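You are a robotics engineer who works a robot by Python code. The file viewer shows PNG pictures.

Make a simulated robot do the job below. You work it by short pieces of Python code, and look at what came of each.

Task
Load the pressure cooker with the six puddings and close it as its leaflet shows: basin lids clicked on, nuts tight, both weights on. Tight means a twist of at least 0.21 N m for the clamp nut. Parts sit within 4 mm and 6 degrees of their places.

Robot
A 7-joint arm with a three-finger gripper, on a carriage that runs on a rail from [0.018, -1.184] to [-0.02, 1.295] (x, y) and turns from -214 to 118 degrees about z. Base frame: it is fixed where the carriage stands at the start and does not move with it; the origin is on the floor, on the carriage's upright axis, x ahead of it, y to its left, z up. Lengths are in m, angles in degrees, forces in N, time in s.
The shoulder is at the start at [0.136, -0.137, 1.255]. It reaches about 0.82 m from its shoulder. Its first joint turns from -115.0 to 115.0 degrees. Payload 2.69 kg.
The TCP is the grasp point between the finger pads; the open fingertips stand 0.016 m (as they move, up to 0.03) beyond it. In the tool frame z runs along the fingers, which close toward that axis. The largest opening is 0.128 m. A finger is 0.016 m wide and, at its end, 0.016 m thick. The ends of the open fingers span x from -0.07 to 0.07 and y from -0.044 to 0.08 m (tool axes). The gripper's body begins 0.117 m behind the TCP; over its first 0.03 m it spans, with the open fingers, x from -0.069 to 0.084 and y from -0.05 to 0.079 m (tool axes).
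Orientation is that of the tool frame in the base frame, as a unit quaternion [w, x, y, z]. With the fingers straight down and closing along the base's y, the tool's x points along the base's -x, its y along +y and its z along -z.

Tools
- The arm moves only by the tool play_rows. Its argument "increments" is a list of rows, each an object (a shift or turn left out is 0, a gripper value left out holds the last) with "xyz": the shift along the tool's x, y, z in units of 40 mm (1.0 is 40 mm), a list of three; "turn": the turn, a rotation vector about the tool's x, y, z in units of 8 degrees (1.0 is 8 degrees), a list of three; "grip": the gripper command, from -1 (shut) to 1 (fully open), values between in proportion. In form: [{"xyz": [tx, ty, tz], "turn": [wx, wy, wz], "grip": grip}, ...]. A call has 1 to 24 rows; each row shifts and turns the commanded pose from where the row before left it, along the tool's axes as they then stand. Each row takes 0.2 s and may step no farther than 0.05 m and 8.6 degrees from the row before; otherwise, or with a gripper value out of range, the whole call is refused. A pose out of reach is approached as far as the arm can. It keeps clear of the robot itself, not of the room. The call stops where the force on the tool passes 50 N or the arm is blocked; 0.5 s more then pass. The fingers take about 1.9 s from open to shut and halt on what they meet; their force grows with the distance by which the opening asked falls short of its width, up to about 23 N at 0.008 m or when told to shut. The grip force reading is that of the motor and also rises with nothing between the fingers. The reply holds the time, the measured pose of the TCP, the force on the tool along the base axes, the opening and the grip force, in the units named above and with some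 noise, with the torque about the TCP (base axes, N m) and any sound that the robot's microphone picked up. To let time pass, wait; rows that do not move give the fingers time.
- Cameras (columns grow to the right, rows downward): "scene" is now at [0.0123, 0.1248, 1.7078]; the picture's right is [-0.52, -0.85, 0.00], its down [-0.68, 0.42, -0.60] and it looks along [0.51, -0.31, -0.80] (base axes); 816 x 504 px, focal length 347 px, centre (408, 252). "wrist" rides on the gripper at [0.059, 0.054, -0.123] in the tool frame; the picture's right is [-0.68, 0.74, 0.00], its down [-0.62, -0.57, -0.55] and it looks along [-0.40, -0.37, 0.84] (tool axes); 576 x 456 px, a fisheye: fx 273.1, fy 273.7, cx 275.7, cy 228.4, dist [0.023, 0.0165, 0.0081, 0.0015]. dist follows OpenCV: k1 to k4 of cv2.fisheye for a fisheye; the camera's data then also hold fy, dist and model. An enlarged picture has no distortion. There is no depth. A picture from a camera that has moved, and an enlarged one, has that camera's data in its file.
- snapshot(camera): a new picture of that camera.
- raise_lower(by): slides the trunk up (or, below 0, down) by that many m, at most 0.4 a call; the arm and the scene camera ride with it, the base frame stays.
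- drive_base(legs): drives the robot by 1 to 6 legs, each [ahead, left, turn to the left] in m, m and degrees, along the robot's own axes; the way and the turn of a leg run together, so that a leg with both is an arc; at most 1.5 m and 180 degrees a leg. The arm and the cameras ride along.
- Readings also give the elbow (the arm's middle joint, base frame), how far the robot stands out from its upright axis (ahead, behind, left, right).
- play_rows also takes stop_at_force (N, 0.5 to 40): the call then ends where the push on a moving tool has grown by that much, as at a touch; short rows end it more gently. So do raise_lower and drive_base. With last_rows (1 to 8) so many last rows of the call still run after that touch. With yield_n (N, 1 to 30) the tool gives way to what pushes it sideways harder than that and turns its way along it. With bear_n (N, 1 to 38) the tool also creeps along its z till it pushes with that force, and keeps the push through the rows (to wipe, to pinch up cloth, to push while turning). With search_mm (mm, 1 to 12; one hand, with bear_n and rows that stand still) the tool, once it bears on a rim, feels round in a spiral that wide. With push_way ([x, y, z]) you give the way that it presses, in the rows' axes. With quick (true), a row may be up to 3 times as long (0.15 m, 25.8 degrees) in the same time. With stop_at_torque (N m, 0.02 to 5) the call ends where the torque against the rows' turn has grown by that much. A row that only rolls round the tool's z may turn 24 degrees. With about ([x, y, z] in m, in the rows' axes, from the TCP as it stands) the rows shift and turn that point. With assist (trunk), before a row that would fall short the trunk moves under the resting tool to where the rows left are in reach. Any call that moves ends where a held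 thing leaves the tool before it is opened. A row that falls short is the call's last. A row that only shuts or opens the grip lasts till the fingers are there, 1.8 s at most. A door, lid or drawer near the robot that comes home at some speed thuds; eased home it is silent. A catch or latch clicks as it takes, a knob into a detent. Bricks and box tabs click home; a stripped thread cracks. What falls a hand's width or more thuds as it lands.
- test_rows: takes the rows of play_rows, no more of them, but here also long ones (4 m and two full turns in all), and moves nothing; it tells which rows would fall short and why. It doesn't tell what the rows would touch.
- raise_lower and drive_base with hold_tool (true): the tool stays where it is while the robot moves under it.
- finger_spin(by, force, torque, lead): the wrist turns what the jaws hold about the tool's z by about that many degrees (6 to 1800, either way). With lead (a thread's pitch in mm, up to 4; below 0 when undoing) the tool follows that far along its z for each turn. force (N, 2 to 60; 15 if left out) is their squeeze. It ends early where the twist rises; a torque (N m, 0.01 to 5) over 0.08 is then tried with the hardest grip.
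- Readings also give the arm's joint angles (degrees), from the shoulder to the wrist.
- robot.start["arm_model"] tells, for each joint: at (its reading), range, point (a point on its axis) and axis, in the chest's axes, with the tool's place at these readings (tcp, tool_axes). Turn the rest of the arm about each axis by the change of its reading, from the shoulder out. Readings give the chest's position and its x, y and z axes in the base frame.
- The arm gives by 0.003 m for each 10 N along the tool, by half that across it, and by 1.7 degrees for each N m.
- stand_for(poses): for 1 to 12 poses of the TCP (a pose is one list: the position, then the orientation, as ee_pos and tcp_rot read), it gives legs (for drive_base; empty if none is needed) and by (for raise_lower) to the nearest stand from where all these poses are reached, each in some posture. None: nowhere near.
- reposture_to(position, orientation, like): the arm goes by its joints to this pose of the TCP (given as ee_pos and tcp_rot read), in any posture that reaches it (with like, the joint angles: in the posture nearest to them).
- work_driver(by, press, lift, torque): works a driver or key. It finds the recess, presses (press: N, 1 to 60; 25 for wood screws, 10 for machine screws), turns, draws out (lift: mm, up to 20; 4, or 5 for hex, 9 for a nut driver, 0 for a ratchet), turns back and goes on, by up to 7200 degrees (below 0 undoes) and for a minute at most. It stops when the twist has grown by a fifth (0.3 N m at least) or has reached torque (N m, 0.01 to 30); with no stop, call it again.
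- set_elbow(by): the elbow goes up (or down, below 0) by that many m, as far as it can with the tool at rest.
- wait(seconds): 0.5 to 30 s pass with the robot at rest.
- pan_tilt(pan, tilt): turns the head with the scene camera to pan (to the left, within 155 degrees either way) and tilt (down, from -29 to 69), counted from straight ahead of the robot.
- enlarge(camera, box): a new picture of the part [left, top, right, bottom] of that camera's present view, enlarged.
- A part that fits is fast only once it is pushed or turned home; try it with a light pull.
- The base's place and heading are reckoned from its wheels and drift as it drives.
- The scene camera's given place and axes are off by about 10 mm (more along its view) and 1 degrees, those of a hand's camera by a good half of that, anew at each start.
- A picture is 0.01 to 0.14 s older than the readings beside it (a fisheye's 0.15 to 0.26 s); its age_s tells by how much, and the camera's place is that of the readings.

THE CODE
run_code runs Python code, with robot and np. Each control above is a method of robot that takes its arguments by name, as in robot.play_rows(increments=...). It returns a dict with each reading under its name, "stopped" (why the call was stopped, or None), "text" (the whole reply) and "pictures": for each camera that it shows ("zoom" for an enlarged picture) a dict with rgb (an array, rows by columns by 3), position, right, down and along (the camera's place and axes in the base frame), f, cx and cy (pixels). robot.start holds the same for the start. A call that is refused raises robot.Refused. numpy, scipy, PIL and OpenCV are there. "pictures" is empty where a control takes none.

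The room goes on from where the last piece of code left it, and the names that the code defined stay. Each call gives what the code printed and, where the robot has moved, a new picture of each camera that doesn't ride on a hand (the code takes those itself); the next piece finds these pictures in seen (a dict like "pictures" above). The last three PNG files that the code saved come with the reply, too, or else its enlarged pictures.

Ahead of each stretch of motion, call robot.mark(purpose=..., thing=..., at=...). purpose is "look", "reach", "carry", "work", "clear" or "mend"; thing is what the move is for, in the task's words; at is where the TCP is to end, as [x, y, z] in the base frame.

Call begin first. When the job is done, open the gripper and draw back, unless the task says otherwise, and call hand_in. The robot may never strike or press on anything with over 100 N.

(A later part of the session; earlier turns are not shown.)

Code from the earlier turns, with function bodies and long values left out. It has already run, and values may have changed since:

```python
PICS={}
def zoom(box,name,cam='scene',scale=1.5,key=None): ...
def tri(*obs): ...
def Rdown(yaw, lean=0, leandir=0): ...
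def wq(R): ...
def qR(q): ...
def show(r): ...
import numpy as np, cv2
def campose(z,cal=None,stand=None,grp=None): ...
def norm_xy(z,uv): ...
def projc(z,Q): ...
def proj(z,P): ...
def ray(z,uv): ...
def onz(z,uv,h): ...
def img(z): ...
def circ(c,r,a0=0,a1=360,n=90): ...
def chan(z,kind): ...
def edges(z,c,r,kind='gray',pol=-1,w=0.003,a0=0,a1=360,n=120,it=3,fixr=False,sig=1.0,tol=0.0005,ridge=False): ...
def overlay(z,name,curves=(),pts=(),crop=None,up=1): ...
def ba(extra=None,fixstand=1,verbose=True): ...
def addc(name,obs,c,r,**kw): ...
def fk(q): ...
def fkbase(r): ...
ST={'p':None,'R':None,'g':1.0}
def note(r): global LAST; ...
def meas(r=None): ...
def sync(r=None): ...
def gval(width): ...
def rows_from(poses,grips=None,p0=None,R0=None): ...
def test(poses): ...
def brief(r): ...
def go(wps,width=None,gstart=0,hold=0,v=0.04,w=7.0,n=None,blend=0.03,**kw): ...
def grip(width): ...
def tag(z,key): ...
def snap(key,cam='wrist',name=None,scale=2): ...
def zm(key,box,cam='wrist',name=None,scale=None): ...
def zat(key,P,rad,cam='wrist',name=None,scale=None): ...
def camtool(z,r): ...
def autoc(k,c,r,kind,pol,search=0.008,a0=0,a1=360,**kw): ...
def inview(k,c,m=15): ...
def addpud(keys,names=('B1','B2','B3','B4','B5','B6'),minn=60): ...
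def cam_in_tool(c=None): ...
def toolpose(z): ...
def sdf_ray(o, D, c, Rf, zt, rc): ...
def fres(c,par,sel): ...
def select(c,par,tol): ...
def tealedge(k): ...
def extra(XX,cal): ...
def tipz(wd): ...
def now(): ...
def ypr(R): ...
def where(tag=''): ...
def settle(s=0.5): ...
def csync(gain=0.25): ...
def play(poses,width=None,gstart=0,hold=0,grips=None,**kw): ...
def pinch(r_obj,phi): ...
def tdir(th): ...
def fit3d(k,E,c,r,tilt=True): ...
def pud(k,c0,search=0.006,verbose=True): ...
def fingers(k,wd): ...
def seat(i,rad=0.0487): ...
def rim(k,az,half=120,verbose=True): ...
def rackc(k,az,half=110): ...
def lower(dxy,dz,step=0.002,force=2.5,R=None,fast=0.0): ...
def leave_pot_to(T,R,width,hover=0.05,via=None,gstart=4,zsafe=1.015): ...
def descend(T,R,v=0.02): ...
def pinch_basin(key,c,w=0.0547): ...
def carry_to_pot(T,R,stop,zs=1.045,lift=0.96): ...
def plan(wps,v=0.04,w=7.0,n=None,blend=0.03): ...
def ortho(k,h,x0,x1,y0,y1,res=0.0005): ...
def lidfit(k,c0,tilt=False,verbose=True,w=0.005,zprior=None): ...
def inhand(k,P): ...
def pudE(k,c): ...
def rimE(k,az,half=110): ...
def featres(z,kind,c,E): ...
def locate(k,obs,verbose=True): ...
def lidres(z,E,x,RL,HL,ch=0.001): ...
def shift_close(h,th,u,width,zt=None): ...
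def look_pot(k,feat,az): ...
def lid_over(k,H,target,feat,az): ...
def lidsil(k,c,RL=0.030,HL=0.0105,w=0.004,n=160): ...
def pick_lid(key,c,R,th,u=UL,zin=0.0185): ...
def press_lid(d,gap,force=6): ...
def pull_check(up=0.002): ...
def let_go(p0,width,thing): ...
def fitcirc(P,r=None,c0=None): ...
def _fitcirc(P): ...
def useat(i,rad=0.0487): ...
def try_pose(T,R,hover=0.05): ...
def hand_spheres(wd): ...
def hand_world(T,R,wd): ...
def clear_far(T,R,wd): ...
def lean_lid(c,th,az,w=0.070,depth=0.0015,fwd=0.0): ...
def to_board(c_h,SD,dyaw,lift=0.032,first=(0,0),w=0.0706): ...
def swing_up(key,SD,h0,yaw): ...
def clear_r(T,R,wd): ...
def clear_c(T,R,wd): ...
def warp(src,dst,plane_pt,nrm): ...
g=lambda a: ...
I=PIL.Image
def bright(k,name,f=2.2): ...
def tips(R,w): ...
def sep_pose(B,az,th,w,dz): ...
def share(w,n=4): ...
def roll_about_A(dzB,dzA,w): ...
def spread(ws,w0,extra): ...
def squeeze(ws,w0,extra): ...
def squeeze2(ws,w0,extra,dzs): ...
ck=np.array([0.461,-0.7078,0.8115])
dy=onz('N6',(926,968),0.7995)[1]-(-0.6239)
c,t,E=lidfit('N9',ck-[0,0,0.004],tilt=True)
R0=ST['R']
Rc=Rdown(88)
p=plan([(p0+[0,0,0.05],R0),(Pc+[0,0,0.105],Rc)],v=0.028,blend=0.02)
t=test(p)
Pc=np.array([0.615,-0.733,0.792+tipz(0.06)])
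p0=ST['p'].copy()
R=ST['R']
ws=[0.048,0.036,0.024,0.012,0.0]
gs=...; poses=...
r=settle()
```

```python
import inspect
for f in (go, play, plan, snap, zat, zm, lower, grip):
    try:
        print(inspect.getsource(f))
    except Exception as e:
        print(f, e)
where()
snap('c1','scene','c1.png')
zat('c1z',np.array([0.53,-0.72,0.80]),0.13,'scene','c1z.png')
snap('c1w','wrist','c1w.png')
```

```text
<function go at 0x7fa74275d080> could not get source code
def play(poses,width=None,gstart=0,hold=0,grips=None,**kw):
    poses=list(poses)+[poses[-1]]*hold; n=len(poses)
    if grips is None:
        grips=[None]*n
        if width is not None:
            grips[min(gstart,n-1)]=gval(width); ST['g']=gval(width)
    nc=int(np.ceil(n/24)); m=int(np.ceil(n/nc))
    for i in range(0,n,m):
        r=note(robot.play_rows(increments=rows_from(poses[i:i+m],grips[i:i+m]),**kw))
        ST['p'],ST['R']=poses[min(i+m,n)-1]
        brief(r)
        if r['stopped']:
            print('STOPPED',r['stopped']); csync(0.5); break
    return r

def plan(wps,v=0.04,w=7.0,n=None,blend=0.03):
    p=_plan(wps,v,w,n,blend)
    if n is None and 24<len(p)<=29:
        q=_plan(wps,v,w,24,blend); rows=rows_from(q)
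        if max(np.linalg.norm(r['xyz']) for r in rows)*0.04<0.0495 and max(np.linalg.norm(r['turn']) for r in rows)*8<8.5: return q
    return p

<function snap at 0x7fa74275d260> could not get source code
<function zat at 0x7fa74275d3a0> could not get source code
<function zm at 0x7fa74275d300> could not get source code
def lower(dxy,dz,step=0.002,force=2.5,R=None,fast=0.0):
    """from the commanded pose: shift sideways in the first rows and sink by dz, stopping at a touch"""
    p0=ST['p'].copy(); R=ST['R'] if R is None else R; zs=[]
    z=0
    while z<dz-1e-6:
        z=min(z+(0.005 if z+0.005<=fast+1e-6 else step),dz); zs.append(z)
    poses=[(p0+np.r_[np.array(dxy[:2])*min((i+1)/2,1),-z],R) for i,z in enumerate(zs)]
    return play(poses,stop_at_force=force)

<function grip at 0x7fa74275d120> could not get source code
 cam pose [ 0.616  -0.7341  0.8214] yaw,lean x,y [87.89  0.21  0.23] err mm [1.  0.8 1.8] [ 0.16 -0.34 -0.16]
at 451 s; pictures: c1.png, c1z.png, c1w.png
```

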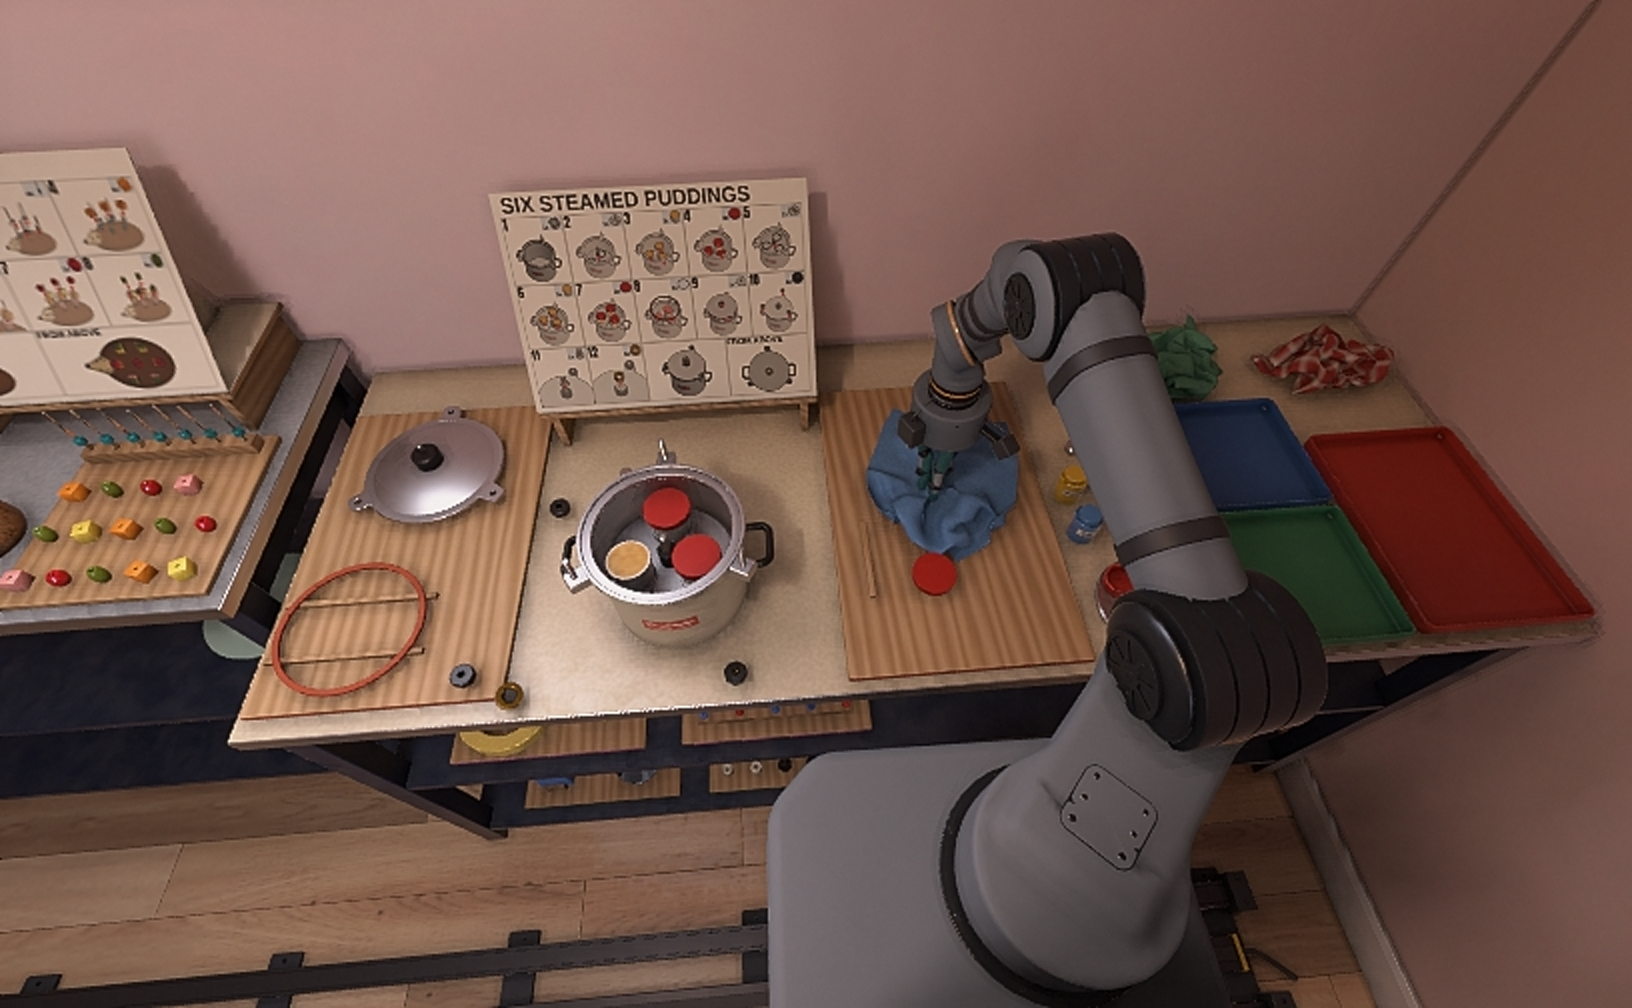

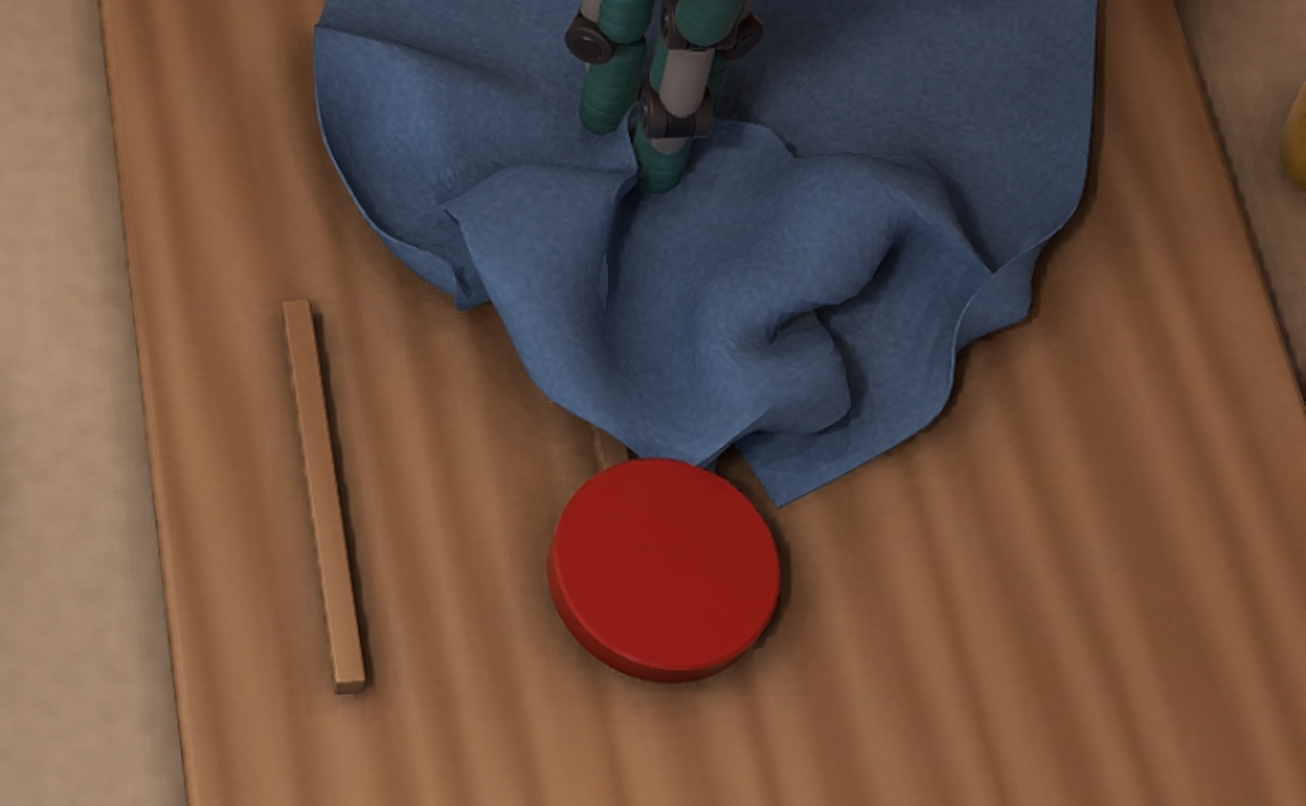

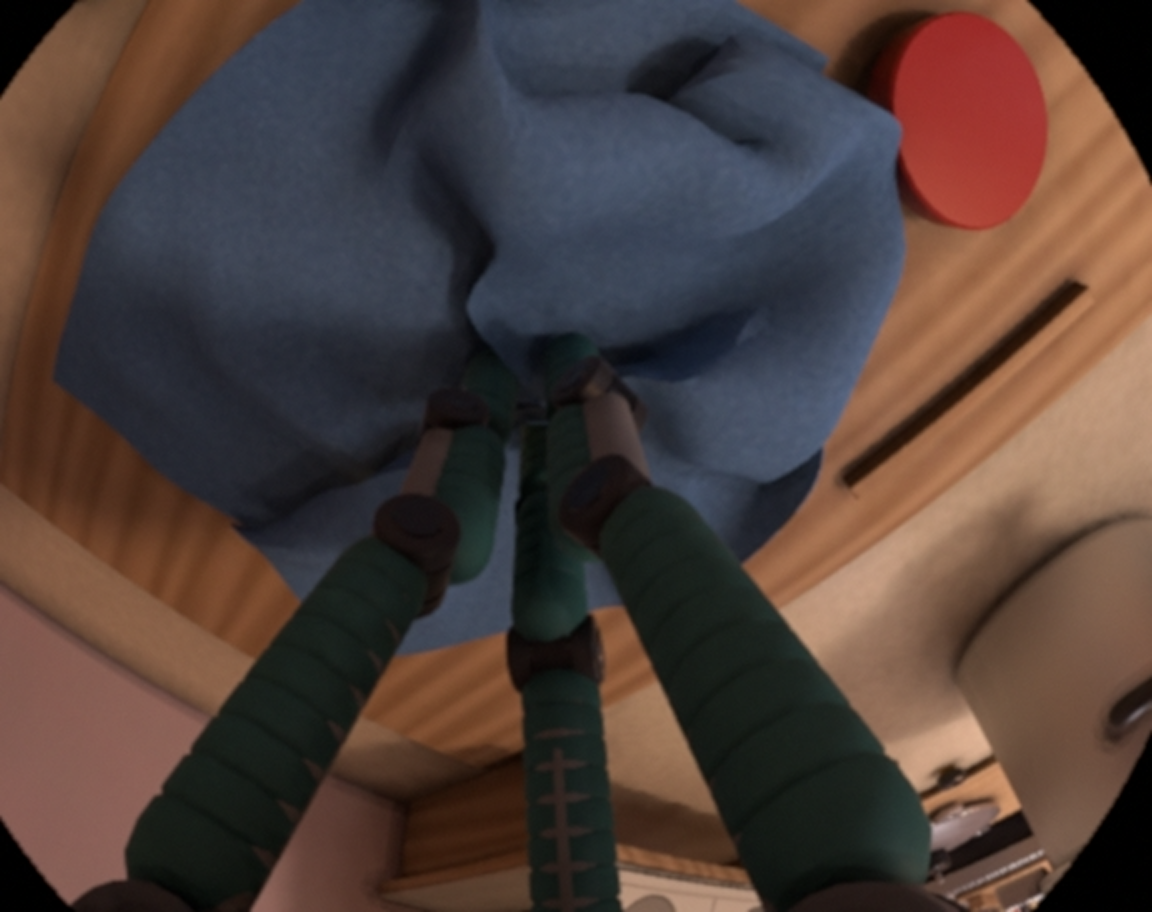

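```python
print(ST['p'], ST['g'])
R=ST['R']; p0=ST['p'].copy()
robot.mark(purpose='mend',thing='blue cloth caught in the basin lid',at=[0.66,-0.728,0.826])
poses=[(p0+[0.001,0,0.004],R),(p0+[0.004,0.001,0.007],R)]+[(p0+[0.004+0.005*i,0.001+0.0008*i,0.007],R) for i in range(1,9)]
r=play(poses,stop_at_force=12)
print(r['text'])
zat('c2z',np.array([0.53,-0.72,0.80]),0.13,'scene','c2z.png')
snap('c2w','wrist','c2w.png')
```

```text
[ 0.615  -0.735   0.8196] -1
t 453.6 p [ 0.657  -0.7271  0.8262] err [-2.   0.5 -0.4] [ 0.02  0.44 -0.15] F [-5.4, 0.2, 0.1] T [-0.02, 0.2, 0.0] w 0.0112 gf 22.6 q [36, -43, 70, 67, -13, 50, -94] chest z 1.188 ["joints allow a turn about the tool's z of: [270.0, -70.0]"]
t: 453.6
ee_pos: [0.657, -0.7271, 0.8262]
tcp_rot: [-0.003, -0.694, 0.72, 0.004]
ft_force: [-5.4, 0.2, 0.1]
ft_torque: [-0.02, 0.2, 0.0]
grip_width: 0.0112
gripper_force: 22.6
joint angles: [35.8, -43.1, 70.1, 67.2, -12.9, 50.3, -94.2]
elbow: [0.4783, -0.7538, 1.2528]
joints allow a turn about the tool's z of: [270.0, -70.0]
trunk travel left (down, up): [-0.805, 0.185]
robot x, y, heading: [0.0107, -0.6918, 0.1]
stands out: [0.7, 0.218, 2.201, 0.703]
chest position: [0.0111, -0.6935, 1.188]
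chest axes: [[1.0, -0.0031, 0.0005], [0.0031, 1.0, -0.0001], [-0.0005, 0.0001, 1.0]]
head pan, tilt: [-3.0, 55.9]
at 454 s; pictures: scene, c2z.png, c2w.png
```

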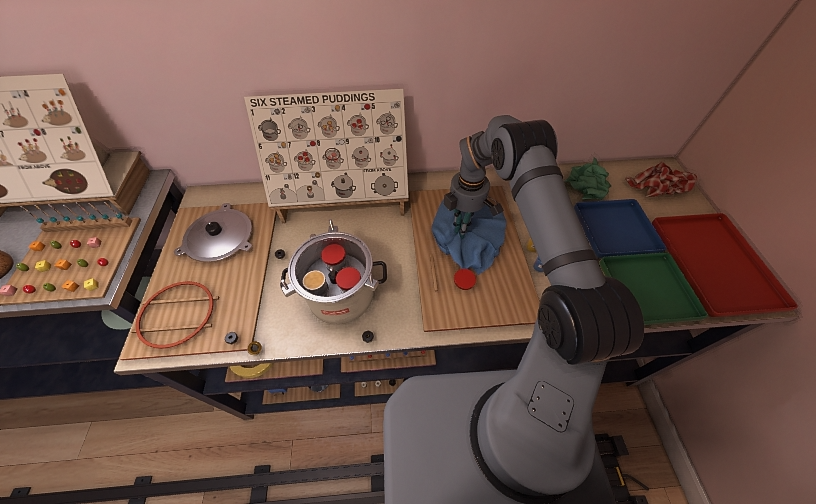

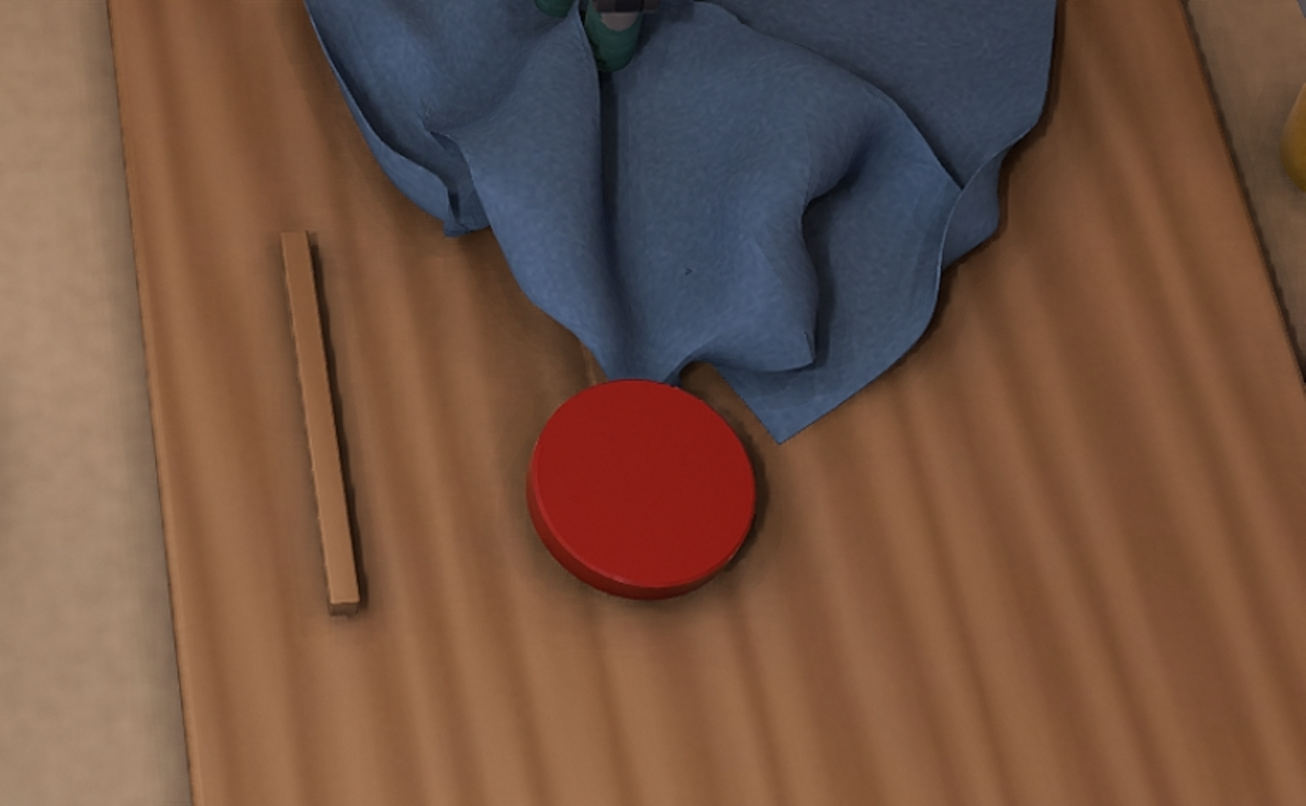

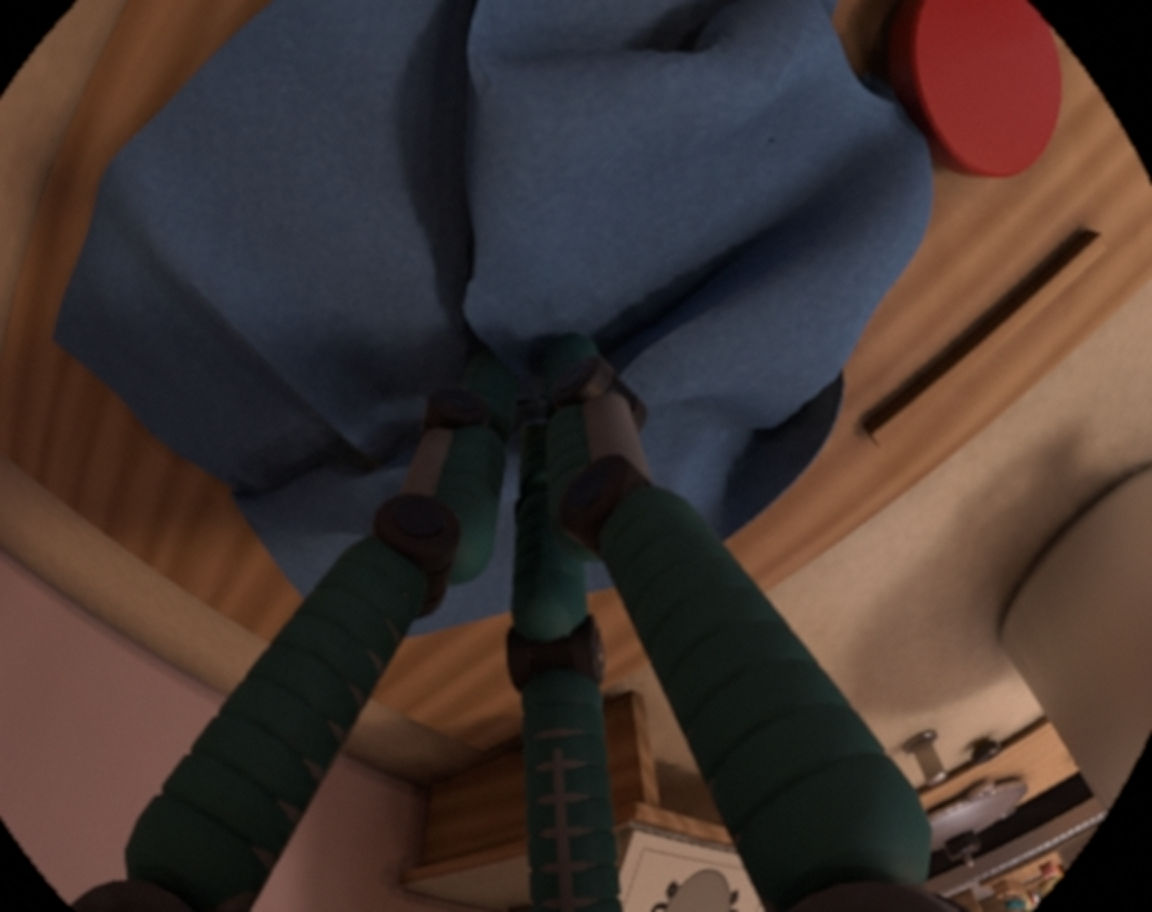

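```python
snap('c2','scene','c2.png')
zat('c2zz',np.array([0.505,-0.71,0.805]),0.05,'scene','c2zz.png')
bright('c2zz','c2zzb.png',1.6)
print(onz('c1z',(348,688),0.7995), onz('c2z',(343,608),0.7995))
print(onz('c1z',(296,300),0.7995), onz('c2z',(294,232),0.7995))
print(robot.wait(seconds=0.5)['text'])
```

```text
[ 0.4405 -0.6271  0.7995] [ 0.4641 -0.6284  0.7995]
[ 0.5618 -0.626   0.7995] [ 0.5849 -0.6278  0.7995]
t: 454.4
ee_pos: [0.6568, -0.7272, 0.8261]
tcp_rot: [-0.003, -0.694, 0.72, 0.004]
ft_force: [-5.7, -0.2, -0.4]
mean force: [-5.29, 0.47, 0.67]
ft_torque: [0.01, 0.2, 0.02]
grip_width: 0.0112
gripper_force: 22.8
joint angles: [35.8, -43.2, 70.1, 67.3, -12.9, 50.2, -94.2]
elbow: [0.4783, -0.7538, 1.2528]
trunk travel left (down, up): [-0.805, 0.185]
robot x, y, heading: [0.0107, -0.6918, 0.1]
stands out: [0.699, 0.218, 2.201, 0.703]
chest position: [0.0109, -0.6935, 1.188]
chest axes: [[1.0, -0.0031, 0.0007], [0.0031, 1.0, 0.0], [-0.0007, 0.0, 1.0]]
head pan, tilt: [-3.0, 55.9]
at 454 s; pictures: scene, c2.png, c2zz.png, c2zzb.png
```

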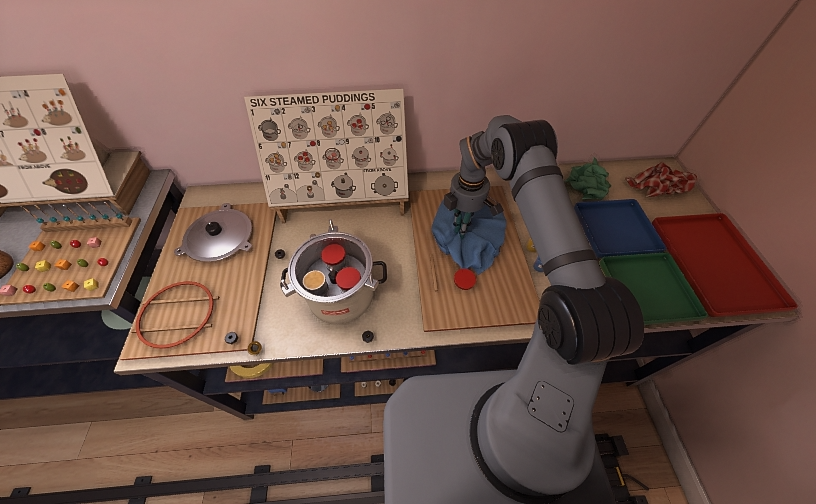

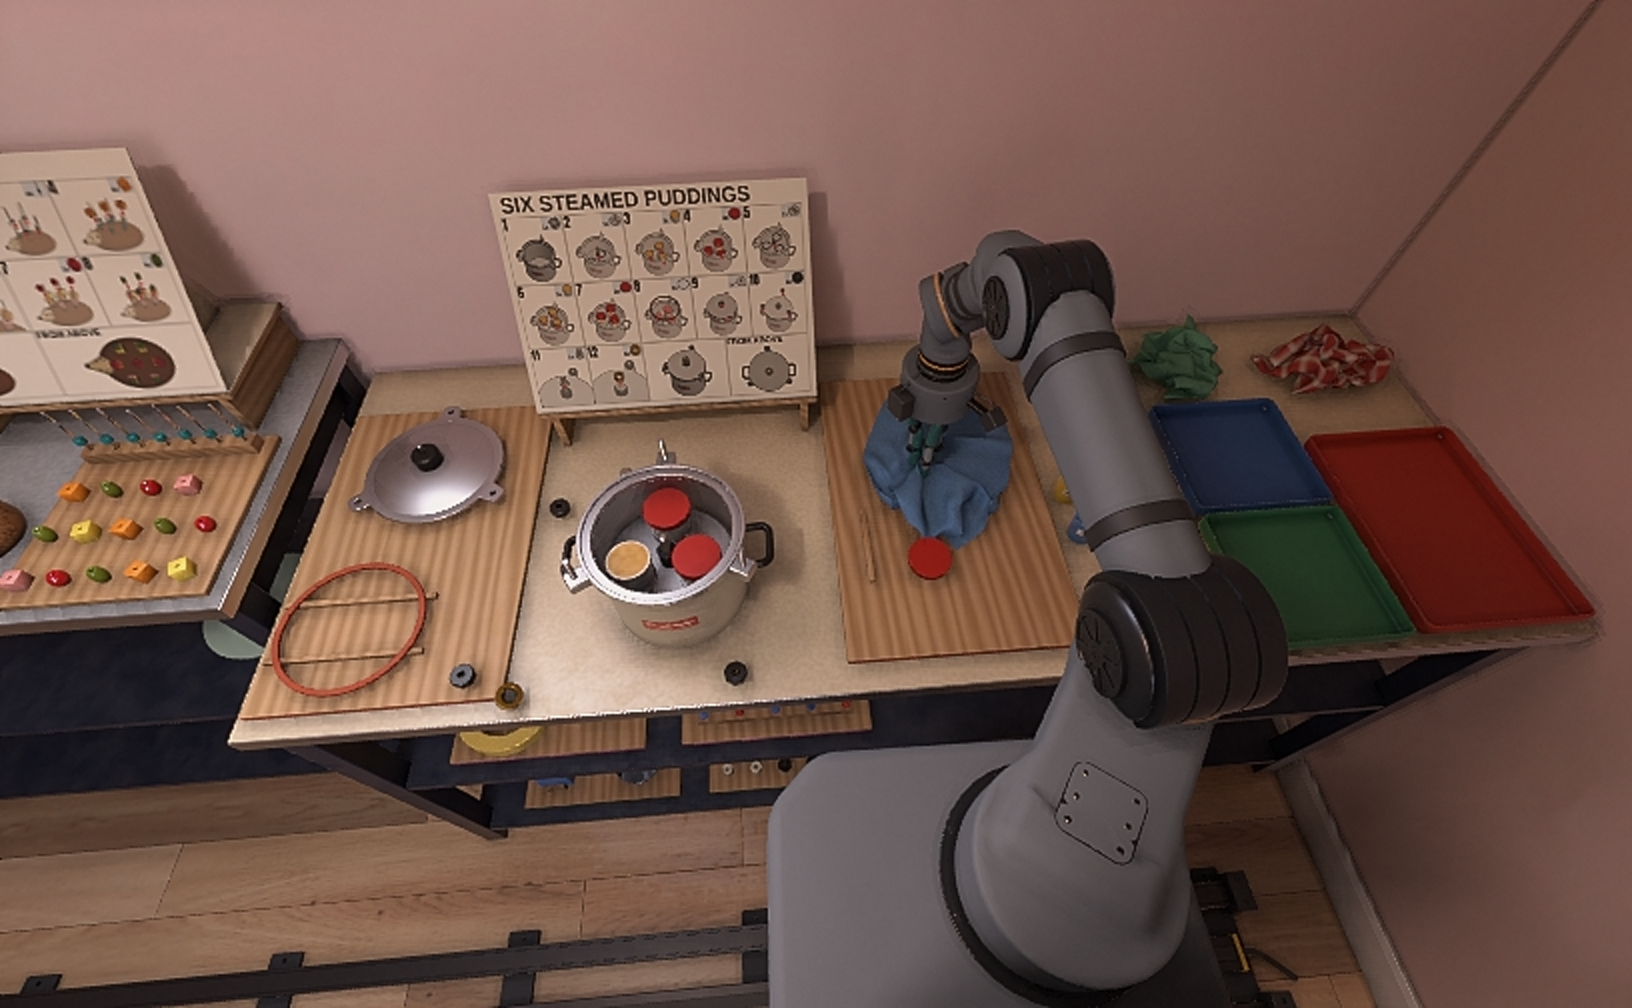

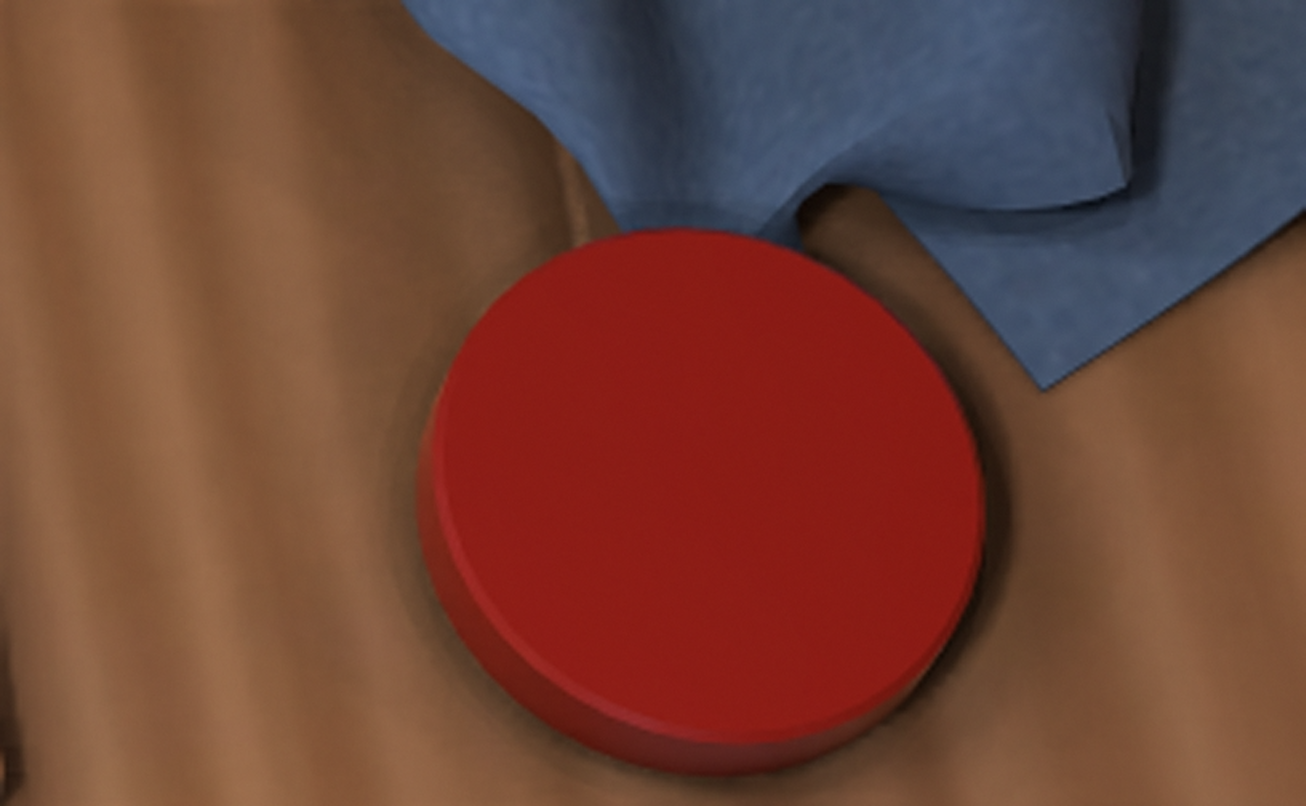

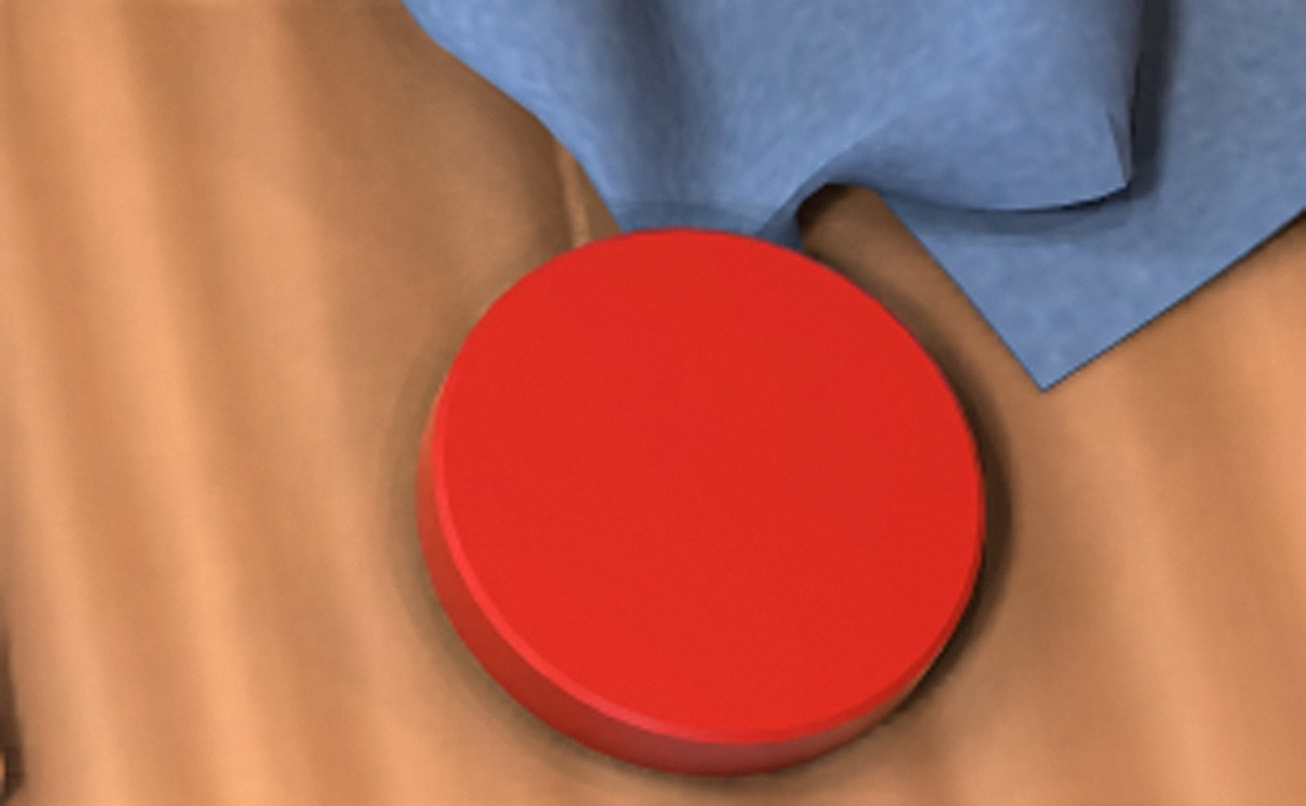

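```python
from PIL import ImageDraw
def sheet(keys,name,cols=4,w=480):
    ims=[]
    for k in keys:
        a=PICS[k]['rgb']; im=I.fromarray(np.clip(a.astype(float)*1.3,0,255).astype(np.uint8)); h=int(w*0.7); im.thumbnail((w,h)) if im.width>w else None
        c=I.new('RGB',(w,h)); c.paste(im,(0,0)); ImageDraw.Draw(c).text((4,4),k,fill=(255,255,0)); ims.append(c)
    rows=(len(ims)+cols-1)//cols; S=I.new('RGB',(cols*w,rows*ims[0].height))
    for i,c in enumerate(ims): S.paste(c,((i%cols)*w,(i//cols)*c.height))
    S.save(name)
ks=list(PICS.keys()); i0=ks.index('L2s')
ks=ks[i0:-7]; print(len(ks))
sheet(ks[:20],'a.png'); sheet(ks[20:40],'b.png'); sheet(ks[40:],'c.png')
```

```text
68
at 454 s; pictures: a.png, b.png
```

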